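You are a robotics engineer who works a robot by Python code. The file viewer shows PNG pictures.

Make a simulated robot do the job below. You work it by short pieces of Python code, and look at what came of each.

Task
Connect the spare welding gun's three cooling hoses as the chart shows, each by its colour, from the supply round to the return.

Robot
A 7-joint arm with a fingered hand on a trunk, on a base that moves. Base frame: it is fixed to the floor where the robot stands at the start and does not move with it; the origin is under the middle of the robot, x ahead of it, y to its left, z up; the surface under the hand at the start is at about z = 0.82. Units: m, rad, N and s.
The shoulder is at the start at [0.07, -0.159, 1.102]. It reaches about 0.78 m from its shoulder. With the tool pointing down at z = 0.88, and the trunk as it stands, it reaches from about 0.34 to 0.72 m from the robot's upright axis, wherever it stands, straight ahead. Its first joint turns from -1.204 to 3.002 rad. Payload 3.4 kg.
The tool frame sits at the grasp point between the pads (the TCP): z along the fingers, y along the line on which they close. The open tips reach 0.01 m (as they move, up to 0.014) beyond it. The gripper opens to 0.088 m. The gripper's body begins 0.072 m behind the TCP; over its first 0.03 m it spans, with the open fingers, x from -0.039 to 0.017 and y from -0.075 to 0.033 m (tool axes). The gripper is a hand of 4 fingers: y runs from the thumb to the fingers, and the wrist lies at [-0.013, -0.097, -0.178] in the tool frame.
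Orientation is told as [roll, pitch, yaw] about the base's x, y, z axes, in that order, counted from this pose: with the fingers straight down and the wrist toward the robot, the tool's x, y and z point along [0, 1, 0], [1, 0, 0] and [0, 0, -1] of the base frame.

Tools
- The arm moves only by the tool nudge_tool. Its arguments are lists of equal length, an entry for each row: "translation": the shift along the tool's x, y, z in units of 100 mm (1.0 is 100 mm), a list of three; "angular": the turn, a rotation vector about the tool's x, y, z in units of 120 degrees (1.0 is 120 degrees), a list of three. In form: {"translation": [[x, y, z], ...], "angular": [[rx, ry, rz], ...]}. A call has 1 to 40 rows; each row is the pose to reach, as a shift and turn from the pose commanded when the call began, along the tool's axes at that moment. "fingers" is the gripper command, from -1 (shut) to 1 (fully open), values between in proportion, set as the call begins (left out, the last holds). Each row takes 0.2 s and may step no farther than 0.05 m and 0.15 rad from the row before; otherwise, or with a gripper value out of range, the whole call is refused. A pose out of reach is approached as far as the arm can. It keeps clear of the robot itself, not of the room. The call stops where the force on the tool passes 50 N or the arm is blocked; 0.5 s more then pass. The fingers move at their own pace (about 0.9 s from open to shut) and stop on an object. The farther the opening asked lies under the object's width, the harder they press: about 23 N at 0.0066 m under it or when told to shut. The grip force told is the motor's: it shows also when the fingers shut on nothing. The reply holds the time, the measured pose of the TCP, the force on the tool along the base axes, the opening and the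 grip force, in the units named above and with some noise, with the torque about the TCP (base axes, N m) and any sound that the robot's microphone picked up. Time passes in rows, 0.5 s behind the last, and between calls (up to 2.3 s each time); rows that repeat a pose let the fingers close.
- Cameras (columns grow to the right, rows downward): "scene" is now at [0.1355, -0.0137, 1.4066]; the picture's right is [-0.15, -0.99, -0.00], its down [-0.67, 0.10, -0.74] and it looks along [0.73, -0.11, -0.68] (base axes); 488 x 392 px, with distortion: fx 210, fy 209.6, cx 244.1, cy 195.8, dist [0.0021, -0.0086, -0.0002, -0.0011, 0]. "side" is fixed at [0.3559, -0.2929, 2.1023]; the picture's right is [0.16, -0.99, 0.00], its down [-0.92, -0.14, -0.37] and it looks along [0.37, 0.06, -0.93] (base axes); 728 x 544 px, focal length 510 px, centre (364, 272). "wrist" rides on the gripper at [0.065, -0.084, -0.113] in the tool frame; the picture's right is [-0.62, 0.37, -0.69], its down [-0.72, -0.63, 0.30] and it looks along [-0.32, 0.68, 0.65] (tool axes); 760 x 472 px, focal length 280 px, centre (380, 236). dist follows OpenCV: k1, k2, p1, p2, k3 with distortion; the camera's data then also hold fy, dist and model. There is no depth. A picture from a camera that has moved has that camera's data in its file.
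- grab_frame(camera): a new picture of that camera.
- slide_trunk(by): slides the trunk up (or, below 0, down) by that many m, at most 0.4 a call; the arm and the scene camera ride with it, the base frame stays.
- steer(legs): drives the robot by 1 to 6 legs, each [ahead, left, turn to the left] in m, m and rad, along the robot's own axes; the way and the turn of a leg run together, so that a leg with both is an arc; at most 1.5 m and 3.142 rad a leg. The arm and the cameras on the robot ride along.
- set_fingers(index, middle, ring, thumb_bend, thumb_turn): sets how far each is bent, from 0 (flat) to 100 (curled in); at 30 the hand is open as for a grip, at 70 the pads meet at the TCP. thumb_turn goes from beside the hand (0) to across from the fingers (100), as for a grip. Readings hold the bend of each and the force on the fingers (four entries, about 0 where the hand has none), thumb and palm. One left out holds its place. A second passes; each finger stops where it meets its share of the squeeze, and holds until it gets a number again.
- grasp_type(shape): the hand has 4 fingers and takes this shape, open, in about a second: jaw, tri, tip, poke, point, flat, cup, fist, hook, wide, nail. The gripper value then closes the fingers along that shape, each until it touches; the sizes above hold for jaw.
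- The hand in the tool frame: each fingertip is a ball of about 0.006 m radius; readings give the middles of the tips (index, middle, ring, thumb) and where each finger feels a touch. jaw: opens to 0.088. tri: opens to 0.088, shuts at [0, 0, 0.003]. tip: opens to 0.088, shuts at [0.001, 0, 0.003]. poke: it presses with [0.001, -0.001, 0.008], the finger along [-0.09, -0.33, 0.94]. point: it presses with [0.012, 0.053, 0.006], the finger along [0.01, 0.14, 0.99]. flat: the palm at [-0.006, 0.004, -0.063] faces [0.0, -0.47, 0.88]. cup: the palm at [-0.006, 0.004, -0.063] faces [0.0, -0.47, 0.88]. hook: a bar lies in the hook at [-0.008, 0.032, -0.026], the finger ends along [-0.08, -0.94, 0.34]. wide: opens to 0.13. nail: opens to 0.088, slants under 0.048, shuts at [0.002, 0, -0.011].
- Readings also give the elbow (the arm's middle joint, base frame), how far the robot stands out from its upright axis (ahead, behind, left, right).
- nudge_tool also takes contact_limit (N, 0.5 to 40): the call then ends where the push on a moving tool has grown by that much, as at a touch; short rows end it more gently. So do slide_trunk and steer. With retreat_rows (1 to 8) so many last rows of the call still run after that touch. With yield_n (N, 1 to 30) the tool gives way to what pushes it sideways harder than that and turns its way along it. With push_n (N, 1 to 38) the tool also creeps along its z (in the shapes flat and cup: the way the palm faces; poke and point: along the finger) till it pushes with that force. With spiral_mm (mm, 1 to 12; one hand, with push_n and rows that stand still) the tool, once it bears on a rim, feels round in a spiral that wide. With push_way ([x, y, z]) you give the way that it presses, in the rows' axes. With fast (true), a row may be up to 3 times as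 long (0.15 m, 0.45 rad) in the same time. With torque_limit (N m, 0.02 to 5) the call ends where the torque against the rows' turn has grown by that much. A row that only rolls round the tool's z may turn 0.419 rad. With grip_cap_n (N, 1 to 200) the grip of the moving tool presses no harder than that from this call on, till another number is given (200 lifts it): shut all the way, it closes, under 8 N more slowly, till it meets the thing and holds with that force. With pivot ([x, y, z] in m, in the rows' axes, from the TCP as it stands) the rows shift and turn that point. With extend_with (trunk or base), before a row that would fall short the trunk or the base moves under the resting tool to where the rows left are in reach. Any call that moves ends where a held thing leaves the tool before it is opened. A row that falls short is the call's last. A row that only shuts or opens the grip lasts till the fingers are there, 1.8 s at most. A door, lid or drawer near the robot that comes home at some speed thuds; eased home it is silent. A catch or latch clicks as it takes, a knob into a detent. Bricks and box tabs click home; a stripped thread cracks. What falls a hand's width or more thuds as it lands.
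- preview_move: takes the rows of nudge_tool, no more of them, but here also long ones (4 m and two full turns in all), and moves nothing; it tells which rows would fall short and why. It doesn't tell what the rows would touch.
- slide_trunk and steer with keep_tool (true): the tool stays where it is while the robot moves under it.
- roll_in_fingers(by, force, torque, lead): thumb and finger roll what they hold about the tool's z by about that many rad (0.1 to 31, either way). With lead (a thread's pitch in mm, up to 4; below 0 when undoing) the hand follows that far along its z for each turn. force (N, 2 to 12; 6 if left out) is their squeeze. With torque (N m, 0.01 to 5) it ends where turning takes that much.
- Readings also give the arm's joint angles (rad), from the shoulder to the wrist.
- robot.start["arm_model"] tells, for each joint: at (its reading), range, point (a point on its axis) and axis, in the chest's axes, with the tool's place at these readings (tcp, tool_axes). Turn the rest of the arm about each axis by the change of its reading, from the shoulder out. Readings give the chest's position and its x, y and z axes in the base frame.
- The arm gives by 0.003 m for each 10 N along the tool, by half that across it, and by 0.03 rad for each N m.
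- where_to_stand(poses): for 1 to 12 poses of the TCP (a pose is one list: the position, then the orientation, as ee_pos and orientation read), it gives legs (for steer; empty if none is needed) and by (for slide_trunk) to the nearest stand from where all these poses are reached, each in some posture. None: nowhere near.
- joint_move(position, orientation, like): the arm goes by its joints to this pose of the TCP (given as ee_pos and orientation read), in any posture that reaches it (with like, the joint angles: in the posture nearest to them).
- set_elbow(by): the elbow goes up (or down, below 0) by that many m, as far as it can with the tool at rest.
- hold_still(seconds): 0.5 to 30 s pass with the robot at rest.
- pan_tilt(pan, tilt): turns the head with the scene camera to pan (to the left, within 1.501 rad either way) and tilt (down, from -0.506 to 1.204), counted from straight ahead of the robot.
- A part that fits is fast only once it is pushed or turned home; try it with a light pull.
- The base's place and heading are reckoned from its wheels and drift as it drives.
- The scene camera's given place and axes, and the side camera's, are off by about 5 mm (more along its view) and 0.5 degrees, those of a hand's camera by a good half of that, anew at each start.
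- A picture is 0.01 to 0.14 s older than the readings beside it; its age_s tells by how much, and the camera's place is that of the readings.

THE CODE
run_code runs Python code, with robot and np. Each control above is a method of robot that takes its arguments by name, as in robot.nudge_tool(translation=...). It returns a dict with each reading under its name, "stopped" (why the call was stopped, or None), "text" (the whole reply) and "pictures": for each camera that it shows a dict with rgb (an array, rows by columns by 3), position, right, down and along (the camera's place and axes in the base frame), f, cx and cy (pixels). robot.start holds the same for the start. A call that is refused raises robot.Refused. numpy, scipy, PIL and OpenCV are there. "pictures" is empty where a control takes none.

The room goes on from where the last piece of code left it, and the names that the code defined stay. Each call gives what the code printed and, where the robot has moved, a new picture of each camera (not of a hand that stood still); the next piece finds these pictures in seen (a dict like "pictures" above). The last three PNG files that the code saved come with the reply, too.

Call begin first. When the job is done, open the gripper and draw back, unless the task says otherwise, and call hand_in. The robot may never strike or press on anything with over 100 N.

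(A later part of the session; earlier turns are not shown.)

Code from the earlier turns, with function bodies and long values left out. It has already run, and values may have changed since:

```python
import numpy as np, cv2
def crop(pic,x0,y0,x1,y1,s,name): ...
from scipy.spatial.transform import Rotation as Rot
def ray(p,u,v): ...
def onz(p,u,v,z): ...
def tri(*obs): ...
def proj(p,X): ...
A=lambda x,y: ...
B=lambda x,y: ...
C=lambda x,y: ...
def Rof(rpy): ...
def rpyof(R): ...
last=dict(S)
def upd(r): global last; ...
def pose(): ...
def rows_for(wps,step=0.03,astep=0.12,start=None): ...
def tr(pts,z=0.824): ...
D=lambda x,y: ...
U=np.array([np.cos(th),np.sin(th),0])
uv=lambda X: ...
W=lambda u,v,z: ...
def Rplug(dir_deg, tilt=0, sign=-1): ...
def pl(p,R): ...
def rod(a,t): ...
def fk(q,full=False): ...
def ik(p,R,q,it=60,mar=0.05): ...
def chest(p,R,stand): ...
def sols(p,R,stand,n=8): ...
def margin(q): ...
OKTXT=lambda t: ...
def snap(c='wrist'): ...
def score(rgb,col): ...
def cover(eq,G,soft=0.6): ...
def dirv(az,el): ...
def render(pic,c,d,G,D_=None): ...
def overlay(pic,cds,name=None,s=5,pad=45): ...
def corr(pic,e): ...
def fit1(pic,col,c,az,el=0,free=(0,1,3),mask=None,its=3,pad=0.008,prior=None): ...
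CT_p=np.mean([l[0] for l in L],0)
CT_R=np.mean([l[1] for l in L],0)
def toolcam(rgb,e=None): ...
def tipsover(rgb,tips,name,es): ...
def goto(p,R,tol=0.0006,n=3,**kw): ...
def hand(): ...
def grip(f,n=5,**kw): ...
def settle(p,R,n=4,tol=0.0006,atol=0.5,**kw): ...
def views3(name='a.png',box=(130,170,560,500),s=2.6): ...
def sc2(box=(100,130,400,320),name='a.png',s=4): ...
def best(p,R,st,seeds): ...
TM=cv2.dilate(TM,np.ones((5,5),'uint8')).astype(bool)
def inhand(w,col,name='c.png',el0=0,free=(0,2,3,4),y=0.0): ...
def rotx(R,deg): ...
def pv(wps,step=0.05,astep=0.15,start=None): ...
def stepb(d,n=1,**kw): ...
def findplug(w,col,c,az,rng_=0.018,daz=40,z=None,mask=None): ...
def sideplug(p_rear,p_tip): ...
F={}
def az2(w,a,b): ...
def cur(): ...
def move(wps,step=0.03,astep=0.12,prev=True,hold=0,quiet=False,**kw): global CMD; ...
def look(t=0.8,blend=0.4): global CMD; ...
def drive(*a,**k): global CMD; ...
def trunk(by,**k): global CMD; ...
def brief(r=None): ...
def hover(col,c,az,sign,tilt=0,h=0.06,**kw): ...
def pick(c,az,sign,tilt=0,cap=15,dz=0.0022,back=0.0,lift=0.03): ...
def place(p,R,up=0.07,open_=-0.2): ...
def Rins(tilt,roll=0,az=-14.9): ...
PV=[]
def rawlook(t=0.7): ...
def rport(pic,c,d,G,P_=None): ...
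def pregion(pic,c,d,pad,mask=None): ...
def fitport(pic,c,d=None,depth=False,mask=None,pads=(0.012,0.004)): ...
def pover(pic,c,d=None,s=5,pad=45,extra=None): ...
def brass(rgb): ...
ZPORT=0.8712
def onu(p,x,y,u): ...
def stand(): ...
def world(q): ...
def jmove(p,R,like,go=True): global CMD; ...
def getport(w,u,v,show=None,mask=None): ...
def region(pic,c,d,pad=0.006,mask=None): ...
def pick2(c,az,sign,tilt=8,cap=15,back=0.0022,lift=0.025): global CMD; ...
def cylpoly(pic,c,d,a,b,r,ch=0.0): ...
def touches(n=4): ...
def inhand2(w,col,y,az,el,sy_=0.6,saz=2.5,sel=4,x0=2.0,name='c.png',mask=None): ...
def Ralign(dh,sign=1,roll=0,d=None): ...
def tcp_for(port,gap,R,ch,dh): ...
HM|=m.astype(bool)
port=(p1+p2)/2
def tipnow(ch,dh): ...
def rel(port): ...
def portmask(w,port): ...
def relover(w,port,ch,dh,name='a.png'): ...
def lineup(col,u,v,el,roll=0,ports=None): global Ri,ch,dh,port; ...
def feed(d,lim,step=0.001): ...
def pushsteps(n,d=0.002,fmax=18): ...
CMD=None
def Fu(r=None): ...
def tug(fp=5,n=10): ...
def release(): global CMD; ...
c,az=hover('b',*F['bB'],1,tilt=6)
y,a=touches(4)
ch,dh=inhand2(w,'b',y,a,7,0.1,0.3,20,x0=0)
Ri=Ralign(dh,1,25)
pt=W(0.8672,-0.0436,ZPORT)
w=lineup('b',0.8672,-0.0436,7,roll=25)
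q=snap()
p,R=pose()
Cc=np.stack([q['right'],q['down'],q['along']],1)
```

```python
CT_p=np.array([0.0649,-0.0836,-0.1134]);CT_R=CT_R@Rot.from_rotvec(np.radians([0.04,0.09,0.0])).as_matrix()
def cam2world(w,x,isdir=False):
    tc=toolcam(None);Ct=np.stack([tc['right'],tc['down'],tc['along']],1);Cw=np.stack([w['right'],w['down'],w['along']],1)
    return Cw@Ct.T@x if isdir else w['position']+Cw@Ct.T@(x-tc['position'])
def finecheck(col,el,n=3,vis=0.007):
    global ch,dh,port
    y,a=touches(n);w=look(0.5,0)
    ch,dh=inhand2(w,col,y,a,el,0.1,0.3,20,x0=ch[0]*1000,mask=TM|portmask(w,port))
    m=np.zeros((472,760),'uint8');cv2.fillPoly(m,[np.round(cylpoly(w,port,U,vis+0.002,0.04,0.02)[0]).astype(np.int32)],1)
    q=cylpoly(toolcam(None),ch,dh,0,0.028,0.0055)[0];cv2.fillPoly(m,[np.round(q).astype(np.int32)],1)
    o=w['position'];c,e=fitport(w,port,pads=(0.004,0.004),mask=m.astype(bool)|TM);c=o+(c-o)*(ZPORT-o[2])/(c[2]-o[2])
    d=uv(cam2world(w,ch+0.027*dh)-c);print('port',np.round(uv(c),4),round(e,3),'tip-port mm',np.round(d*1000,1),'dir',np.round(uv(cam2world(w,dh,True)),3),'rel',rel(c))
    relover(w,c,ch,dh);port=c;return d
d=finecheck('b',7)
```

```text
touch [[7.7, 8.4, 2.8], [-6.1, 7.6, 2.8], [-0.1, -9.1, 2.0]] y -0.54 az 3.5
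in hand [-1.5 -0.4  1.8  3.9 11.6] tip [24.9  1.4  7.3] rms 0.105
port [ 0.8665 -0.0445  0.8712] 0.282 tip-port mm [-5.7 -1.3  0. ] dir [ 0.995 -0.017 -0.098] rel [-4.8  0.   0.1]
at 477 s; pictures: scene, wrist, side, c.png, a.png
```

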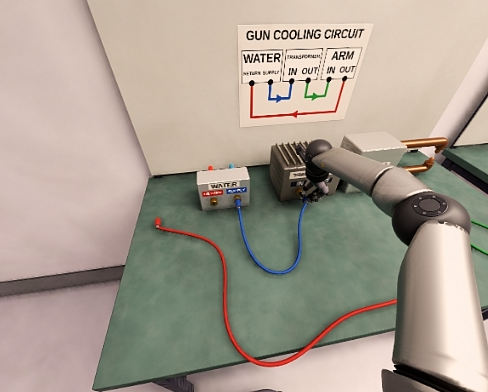

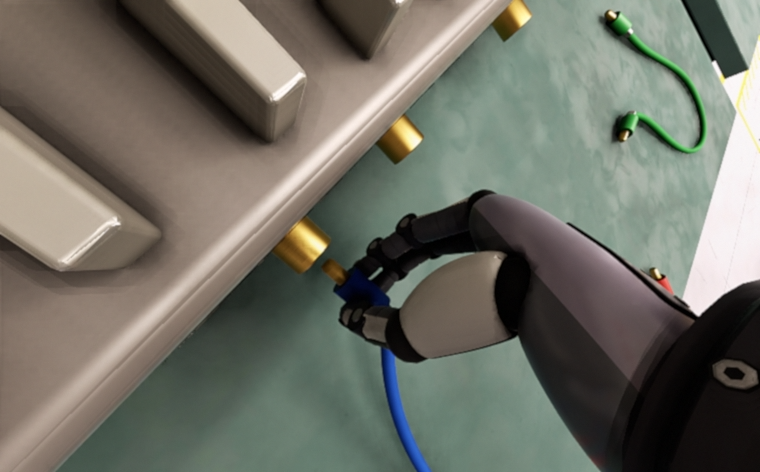

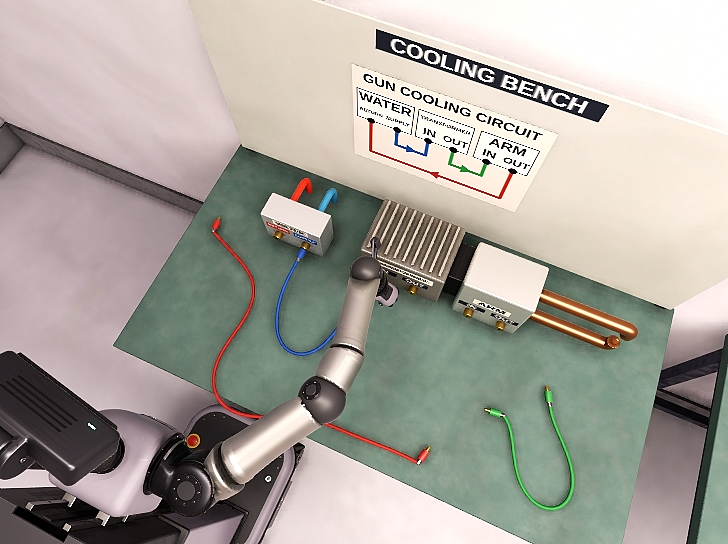

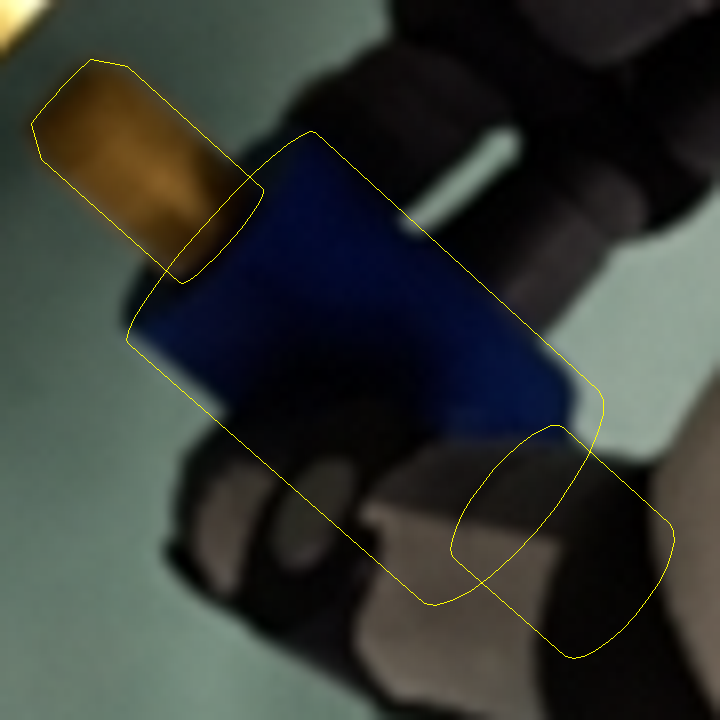

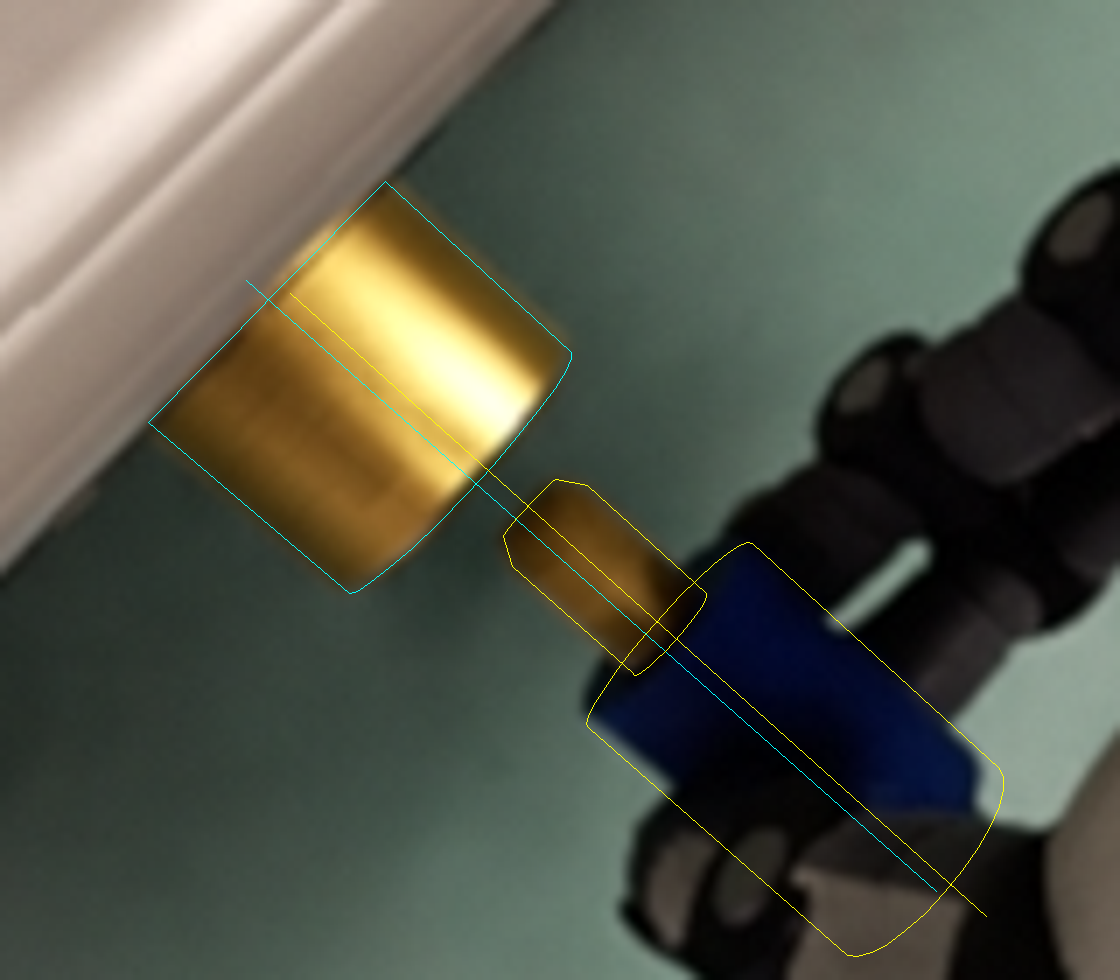

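```python
TH=[]
def touches(n=4):
    for i in range(n):
        upd(robot.hold_still(seconds=0.5));t=last.get('touch')
        if t and all(t[k] is not None for k in (0,1,3)): TH.append([t[0],t[1],t[3]])
    T=np.mean(TH[-14:],0)*1000;y=((T[0,1]+T[1,1])/2+T[2,1])/2;az=np.degrees(np.arctan2(T[0,1]-T[1,1],T[0,0]-T[1,0]))
    print('touch',np.round(T,1).tolist(),'y',round(y,2),'az',round(az,1),'n',len(TH));return y,az
p,R=cur();move([(p+W(0,0.0011,-0.0009),R)],hold=1,prev=False)
r=feed(0.015,6);hand()
w=look(0.5,0);relover(w,port,ch,dh)
```

```text
t 477.5 uvz [ 0.8356 -0.0438  0.8738] rpy [   7.    24.8 -104.3] F [ 0.1  0.2 -0.7] T [0.01, -0.01, -0.02] w 0.0113 g 13.8 stop None
t 481.0 uvz [ 0.8462 -0.0451  0.8731] rpy [   6.9   24.8 -104.3] F [-1.3 -0.9 -0.5] T [0.04, 0.03, -0.01] w 0.0113 g 13.7 stop stopped in row 15: the force on the tool changed by as much as was asked; the commanded pose now lies on the row's line, as far along as the tool got
  rel [ 5.2  0.2 -2.2] F [-0.8 -0.7 -1. ] []
tips [[0.0086, 0.0115, 0.0031], [-0.006, 0.0112, 0.0025], [-0.0206, -0.0033, -0.0563], [0.001, -0.0126, 0.0018]] ff [7.1, 6.7, 0.0, 0.1, 12.8, 0.0] touch [[0.008, 0.0078, 0.0022], [-0.0062, 0.0075, 0.003], None, [0.0012, -0.0091, 0.0022]] q [1.873, 0.606, 0.941, 0.904, 1.815, 1.33, -1.297]
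at 482 s; pictures: scene, wrist, side, a.png
```

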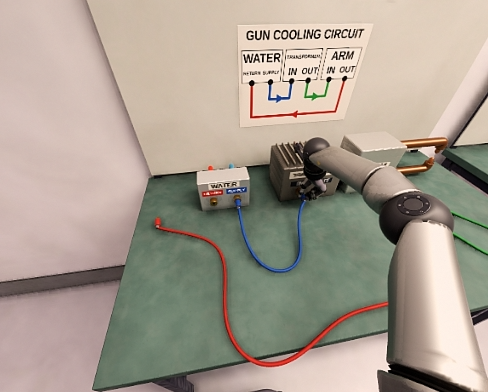

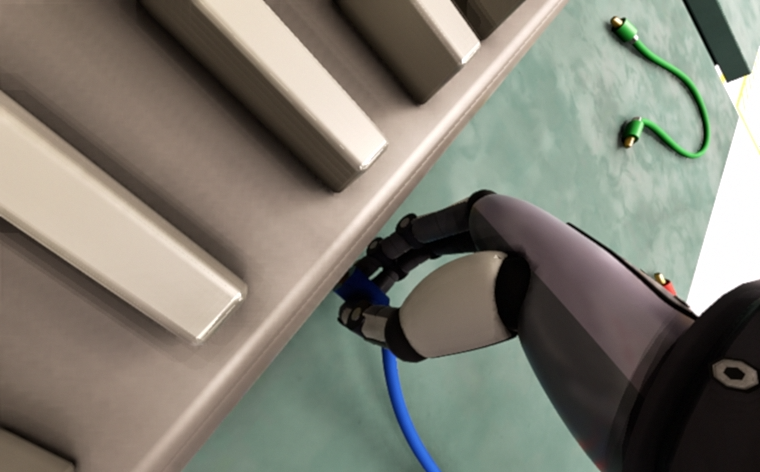

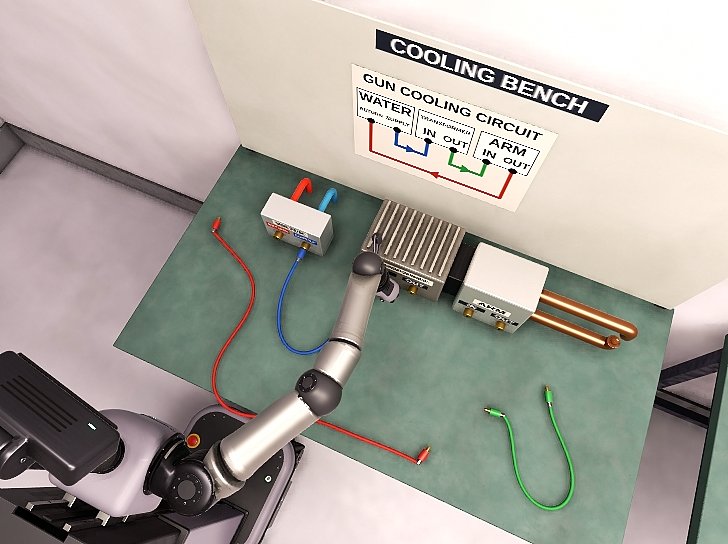

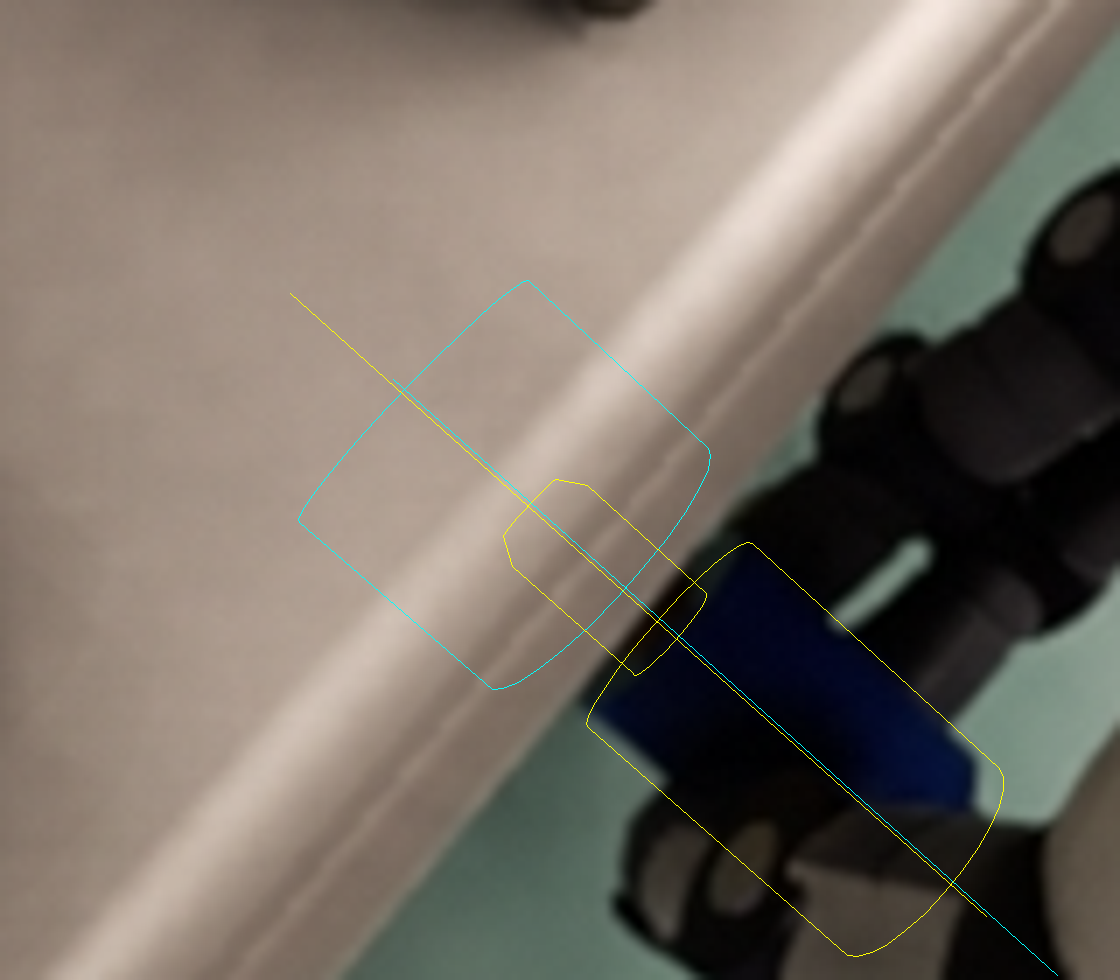

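```python
def seat(fmax=24,n=10):
    global CMD
    CMD=None;snapd=False
    for i in range(n):
        r=stepb(0.002*U,3,**(dict(grip_cap_n=22) if i==1 else {}));f=Fu(r)
        print(i,'rel',rel(port),'F',np.round(f,1),'T',r['ft_torque'],'w',r['gripper_width'],'g',r['grip_force'],r['stopped'],r.get('heard'))
        if r.get('heard'): snapd=True;break
        if -f[0]>fmax or r['stopped']: break
    hand();return snapd
if seat() and tug():
    release();w=look();crop(w,130,130,430,370,4,'a.png')
```

```text
0 rel [ 6.7 -1.2 -2.5] F [-3.8 -0.7 -1.1] T [-0.01, 0.05, -0.02] w 0.0112 g 13.5 None None
1 rel [ 7.6 -0.2 -1.5] F [-5.1  0.2 -0.6] T [0.03, -0.01, -0.02] w 0.0098 g 21.9 None None
2 rel [ 9.2  0.8 -3. ] F [-6.9 -0.7 -0.4] T [0.01, 0.02, -0.01] w 0.0096 g 21.5 None None
3 rel [ 9.9 -0.1 -1.8] F [-9.4 -1.  -1.1] T [-0.01, 0.04, 0.0] w 0.0102 g 22.7 None None
4 rel [11.2 -0.3 -1.7] F [-11.2  -2.   -1.7] T [-0.02, 0.02, -0.03] w 0.0084 g 21.7 None None
5 rel [13.8 -0.9 -2.7] F [-12.7  -1.6  -0.9] T [0.02, 0.03, 0.01] w 0.0085 g 21.9 None None
6 rel [13.9 -1.2 -3. ] F [-17.1  -2.1  -2.1] T [0.02, 0.06, -0.07] w 0.0083 g 21.8 None None
7 rel [15.9 -1.4 -1.5] F [-14.4  -1.4  -1.9] T [0.01, 0.06, -0.15] w 0.009 g 21.7 None snap
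tips [[0.006, 0.0114, 0.0027], [-0.0053, 0.0109, 0.0031], [-0.0206, -0.0033, -0.0563], [-0.002, -0.0123, 0.0028]] ff [15.5, 13.2, 0.0, 0.1, 21.9, 0.1] touch [[0.0065, 0.0085, 0.0028], [-0.0055, 0.0082, 0.0026], None, [-0.0029, -0.0091, 0.0023]] q [1.82, 0.534, 0.958, 0.75, 1.841, 1.353, -1.365]
 pull 0 [15.9 -1.4 -1.5] [-12.7  -1.5  -2.6] None None
 pull 1 [15.6 -1.4 -1.5] [-10.3  -1.6  -1.3] None None
 pull 2 [16.6 -0.  -2.2] [-7.8 -1.7 -1.1] None None
 pull 3 [16.2 -0.1 -2.1] [-5.1 -0.8 -0.7] None None
 pull 4 [13.7  0.  -3. ] [-2.5 -1.8 -1.7] None None
 pull 5 [13.2  0.3 -3.1] [ 0.9 -1.7 -1.3] None None
 pull 6 [13.7 -0.2 -1.5] [ 4.4 -1.6 -0.6] None None
 pull 7 [13.1  0.2 -1.4] [ 6.5 -1.  -0.4] None None
 rest [ 6.6 -0.2 -1. ]
t 496.6 uvz [ 0.8533 -0.045   0.8744] rpy [   7.1   24.8 -104.2] F [ 1.2 -0.2 -0.5] T [0.0, -0.04, 0.02] w 0.0313 g 0.1 stop None
t 499.7 uvz [ 0.8024 -0.0453  0.9135] rpy [   7.2   24.9 -104.2] F [-0.5 -0.1 -0.6] T [-0.01, -0.01, 0.01] w 0.0313 g 0.0 stop None
at 500 s; pictures: scene, wrist, side, a.png
```

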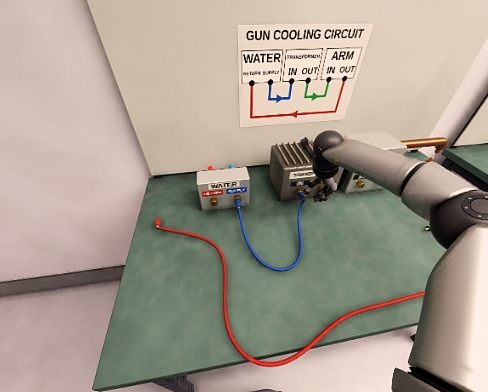

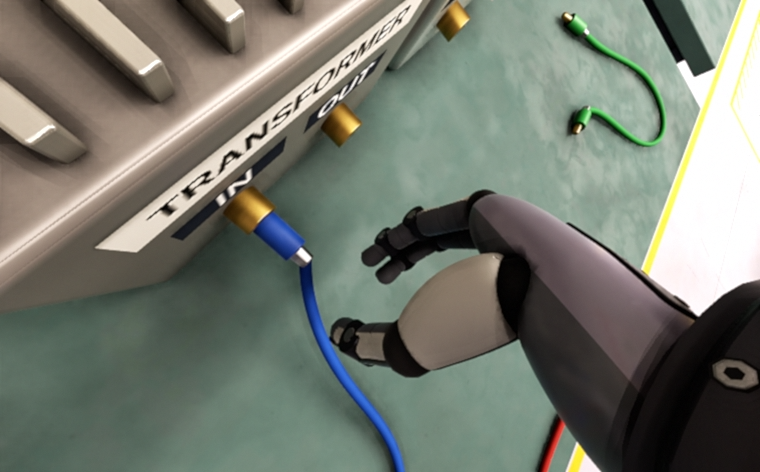

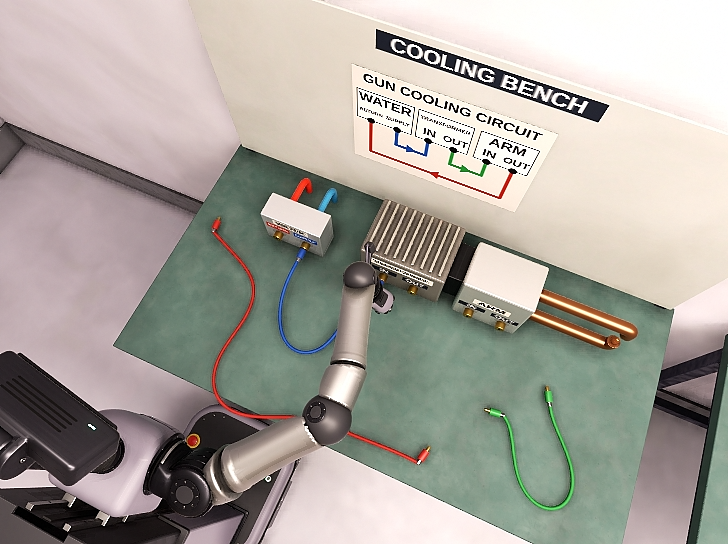

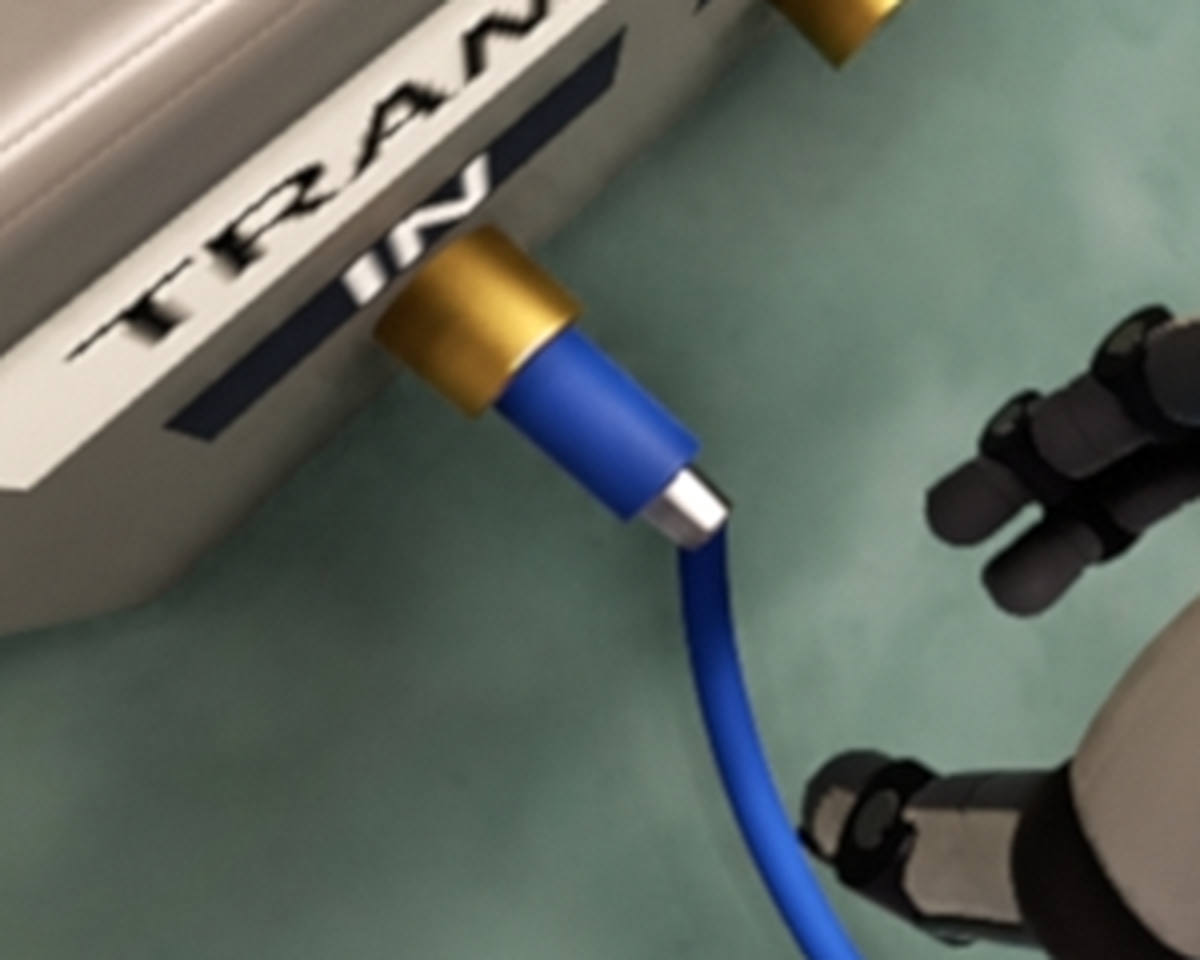

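```python
move([(W(0.72,-0.08,1.0),Rplug(10,10,1))],step=0.02,quiet=True)
drive(0.235,0.0)
F['g2']=sideplug((504,416),(484,409));print(uv(F['g2'][0]),F['g2'][1])
move([(W(0.68,-0.40,0.97),Rplug(70,7,1))],step=0.02,quiet=True)
c,az=hover('g',*F['g2'],1,tilt=7)
```

```text
robot [ 0.2427 -0.0099] -15.2406773504799 None
[ 0.6775 -0.4238  0.8297] 79.65344222611733
PREVIEW: would fall short: row 3, 4, 5 (row 3: joint 7 at its end (1 is at the shoulder); short by 0.023 m and 0.052 rad; another posture of the arm reaches the last pose; with extend_with the robot looks for a place from which the rows are in reach)
fingertips at the last pose, as now bent (base frame): [[0.574, -0.599, 0.886], [0.57, -0.613, 0.884], [0.54, -0.628, 0.931], [0.529, -0.599, 0.885]]
Traceback (most recent call last):
  File "code80", line 6, in <module>
    c,az=hover('g',*F['g2'],1,tilt=7)
         ~~~~~^^^^^^^^^^^^^^^^^^^^^^^
  File "code42", line 39, in hover
    move([(np.array(c)+off+[0,0,h],R)],hold=1,fingers=-0.25,quiet=True,**kw)
    ~~~~^^^^^^^^^^^^^^^^^^^^^^^^^^^^^^^^^^^^^^^^^^^^^^^^^^^^^^^^^^^^^^^^^^^^
  File "code42", line 11, in move
    if not OKTXT(t): print('PREVIEW:',t);raise RuntimeError('falls short')
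                                         ^^^^^^^^^^^^^^^^^^^^^^^^^^^^^^^^^
RuntimeError: falls short
at 508 s; pictures: scene, wrist, side
```

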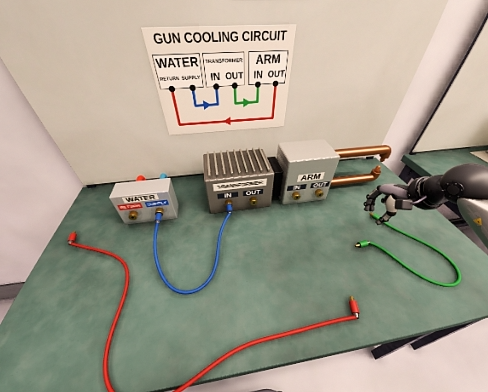

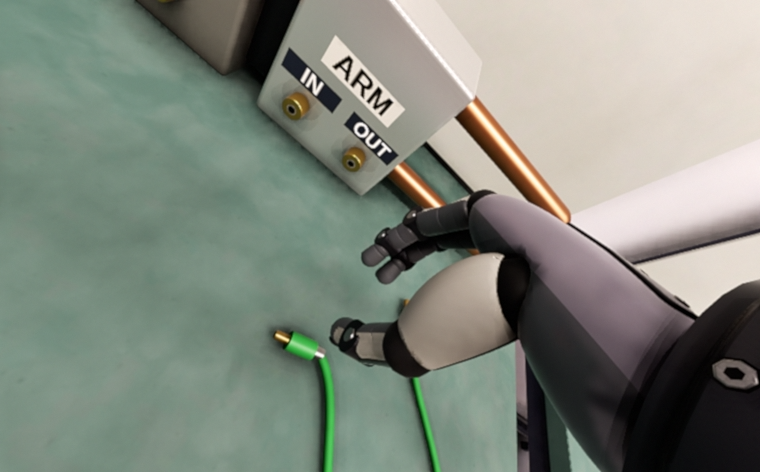

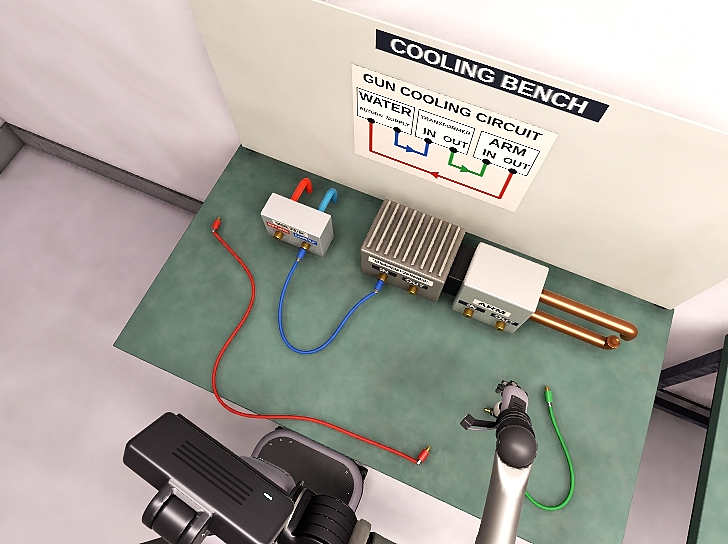

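```python
print(last['joint angles'])
move([(W(0.68,-0.12,0.98),Rplug(70,7,1))],step=0.03,quiet=True)
drive(0.18,-0.30);print(last['joint angles'])
c,az=hover('g',*F['g2'],1,tilt=7);print(last['joint angles'])
```

```text
[2.583, 1.728, 0.941, 1.887, 1.473, 1.319, -2.819]
robot [ 0.1773 -0.3002] -15.2406773504799 None
[2.48, 1.011, 0.956, 2.292, 1.419, 1.14, -1.733]
plug g uv [ 0.6835 -0.4284  0.8297] az 81.5 score 1.55 rms 0.111
[2.218, 0.976, 0.826, 2.046, 1.257, 0.792, -1.988]
at 515 s; pictures: scene, wrist, side, b.png
```

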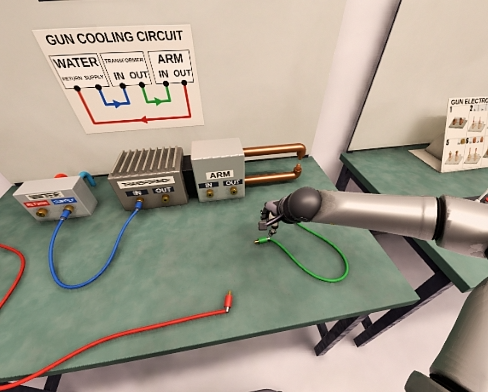

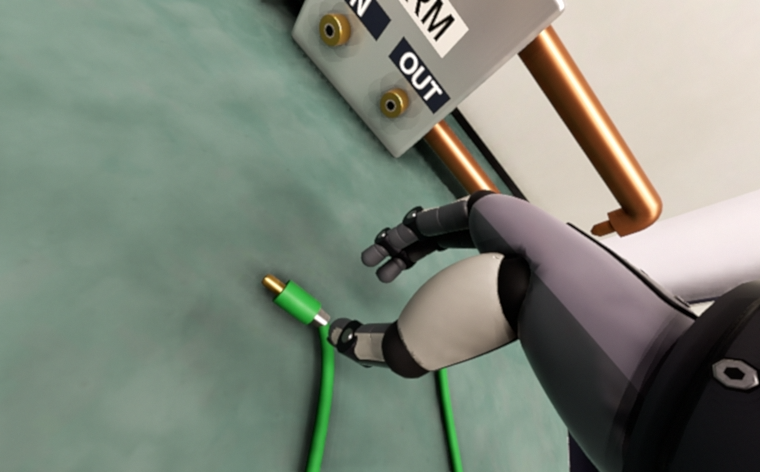

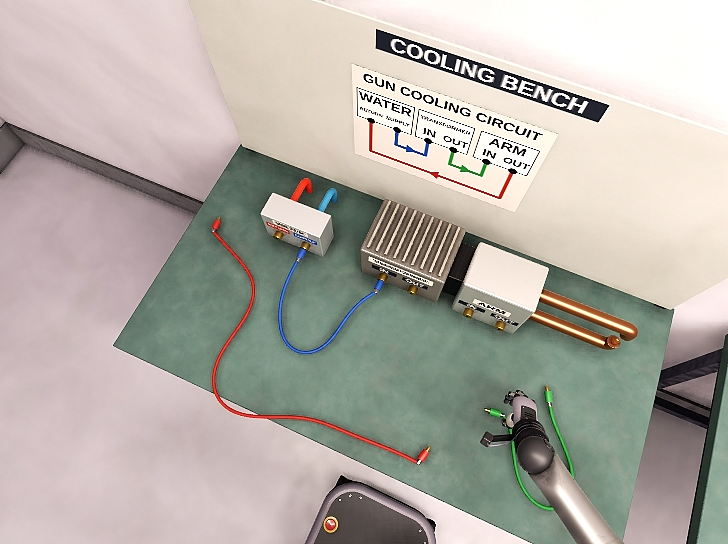

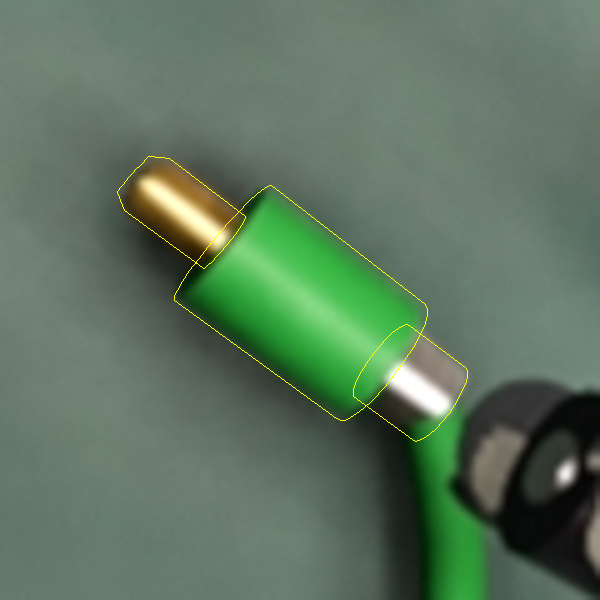

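```python
TH.clear()
pick2(c,az,1,tilt=7,cap=14,back=0.001,lift=0.04)
move([(W(0.69,-0.42,0.885),Rplug(0,7,1))],step=0.01,astep=0.08)
drive(0.235,0.0);brief();hand()
y,a=touches(5);w=look();ch,dh=inhand2(w,'g',y,a,7,0.1,0.3,20,x0=0)
```

```text
t 520.2 uvz [ 0.6835 -0.4293  0.8302] rpy [ 6.9 -0.3 -8.3] F [-0.1 -0.1  0.2] T [0.02, -0.04, 0.0] w 0.0259 g 0.0 stop stopped in row 7: the force on the tool changed by as much as was asked; the commanded pose now lies on the row's line, as far along as the tool got
at [-0.   0.5  0.7] F [-0.05, -0.26, 0.22]
t 522.5 uvz [ 0.6837 -0.4292  0.8303] rpy [ 6.9 -0.2 -8.1] F [0.  0.3 0.3] T [-0.02, 0.01, -0.02] w 0.0115 g 13.9 stop None
tips [[0.0078, 0.0109, 0.0028], [-0.0082, 0.0124, 0.0023], [-0.0206, -0.0062, -0.0516], [0.0, -0.0117, 0.0026]] ff [7.8, 5.8, 0.0, 0.0, 13.6, 0.0] touch [[0.0076, 0.008, 0.0029], [-0.0078, 0.0077, 0.0034], None, [0.0001, -0.01, 0.0035]] q [2.082, 0.929, 0.791, 2.047, 1.035, 0.698, -1.834]
t 524.8 uvz [ 0.6824 -0.4289  0.8707] rpy [ 6.9 -0.2 -8.1] F [ 0.4 -0.4 -0.3] T [0.0, -0.01, 0.01] w 0.0115 g 13.4 stop None
tips [[0.0078, 0.0109, 0.0028], [-0.0082, 0.0124, 0.0023], [-0.021, -0.0035, -0.0549], [0.0, -0.0117, 0.0026]] ff [7.8, 5.8, 0.0, 0.0, 13.5, 0.1] touch [[0.0076, 0.008, 0.0036], [-0.0089, 0.009, 0.0029], None, [-0.0006, -0.0089, 0.0034]] q [2.196, 0.941, 0.798, 2.063, 1.19, 0.742, -1.934]
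t 529.0 uvz [ 0.6911 -0.4201  0.8854] rpy [  7.    0.3 -90.3] F [-1.   0.3  0.8] T [0.02, -0.01, 0.01] w 0.0109 g 13.4 stop None
robot [ 0.2329 -0.0016] -15.52715624804531 None
t 531.6 uvz [ 0.7469 -0.1207  0.8851] rpy [  7.    0.3 -90.5] F [ 0.1  0.1 -0.3] T [-0.02, 0.02, 0.01] w 0.0114 g 14.2 stop None
tips [[0.0071, 0.0109, 0.0025], [-0.007, 0.0116, 0.0031], [-0.0216, -0.0029, -0.0551], [0.0013, -0.0132, 0.0023]] ff [8.5, 5.7, 0.1, 0.0, 14.1, 0.1] touch [[0.0063, 0.0083, 0.0028], [-0.0072, 0.008, 0.0032], None, [0.0008, -0.0089, 0.0025]] q [2.07, 0.454, 0.976, 1.775, 1.477, 1.6, -0.595]
touch [[7.2, 7.9, 3.0], [-7.1, 7.8, 3.0], [0.8, -8.9, 3.1]] y -0.51 az 0.3 n 5
in hand [-0.8 -0.3  1.4  0.5 10.3] tip [25.8 -0.1  6.2] rms 0.146
at 535 s; pictures: scene, wrist, side, c.png
```

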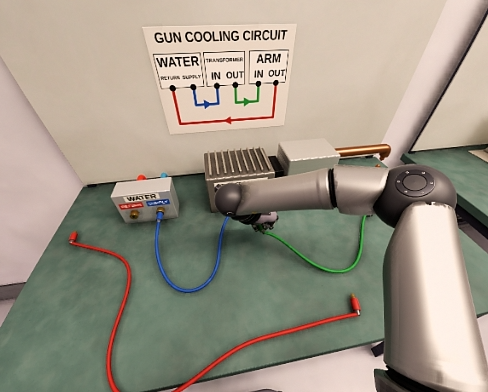

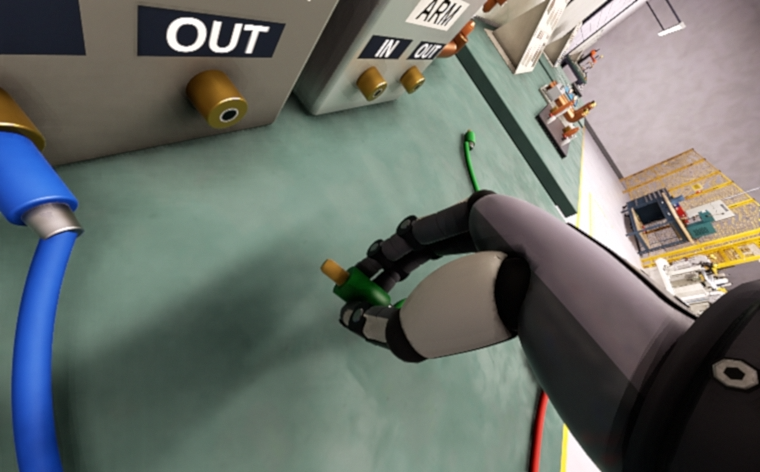

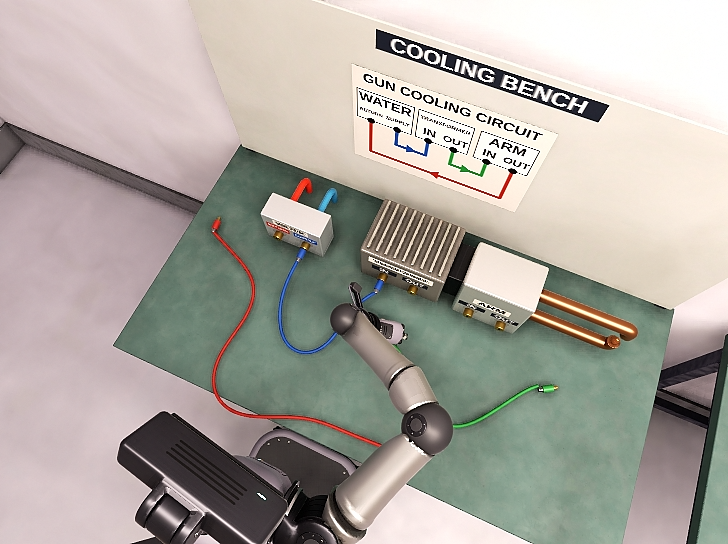

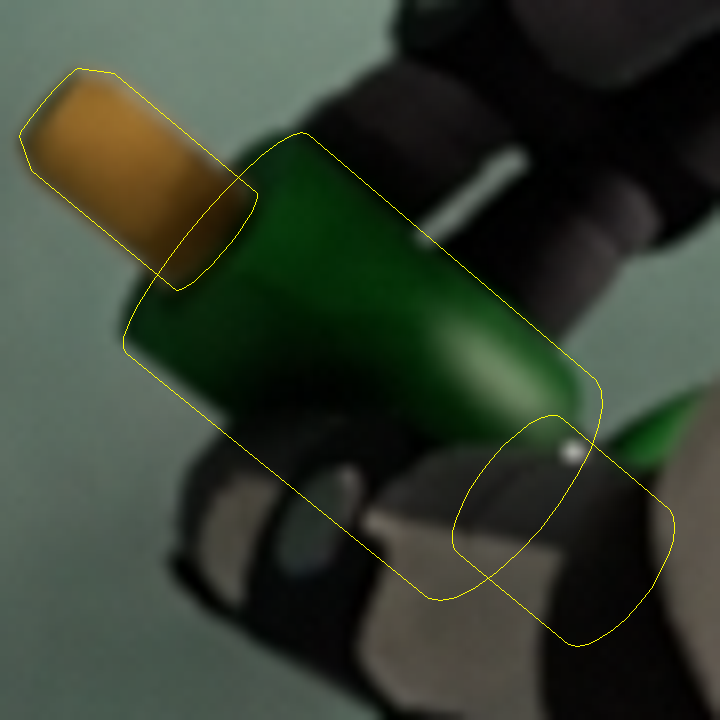

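```python
p0_=getport(w,0.868,-0.125,None,HM)
w=lineup('g',*uv(p0_)[:2],9,roll=25)
d=finecheck('g',9)
```

```text
port [ 0.8712 -0.131   0.8712] 0.171
port [ 0.8707 -0.1303  0.8712] 0.166
port [ 0.8711 -0.129   0.8712] 0.128
touch [[7.1, 7.9, 2.9], [-7.2, 7.8, 2.9], [0.7, -8.9, 3.1]] y -0.51 az 0.2 n 9
in hand [-0.1 -0.3  2.7  0.9  6.2] tip [26.7  0.1  5.6] rms 0.129
t 546.1 uvz [ 0.8379 -0.133   0.874 ] rpy [   6.5   24.8 -103.9] F [-0.8 -0.3 -0.6] T [-0.03, 0.01, 0.03] w 0.0106 g 14.1 stop None
rel [-5.9 -2.1  0.8]
touch [[7.4, 7.6, 2.9], [-7.4, 7.7, 2.9], [0.7, -8.9, 3.1]] y -0.62 az -0.1 n 12
in hand [-1.3 -0.5  2.5  0.4  9.2] tip [25.4 -0.3  6.9] rms 0.13
port [ 0.8693 -0.1293  0.8712] 0.289 tip-port mm [-6.1  0.7 -0.4] dir [ 0.999  0.03  -0.046] rel [-5.6 -1.5 -0.3]
at 549 s; pictures: scene, wrist, side, b.png, c.png, a.png
```

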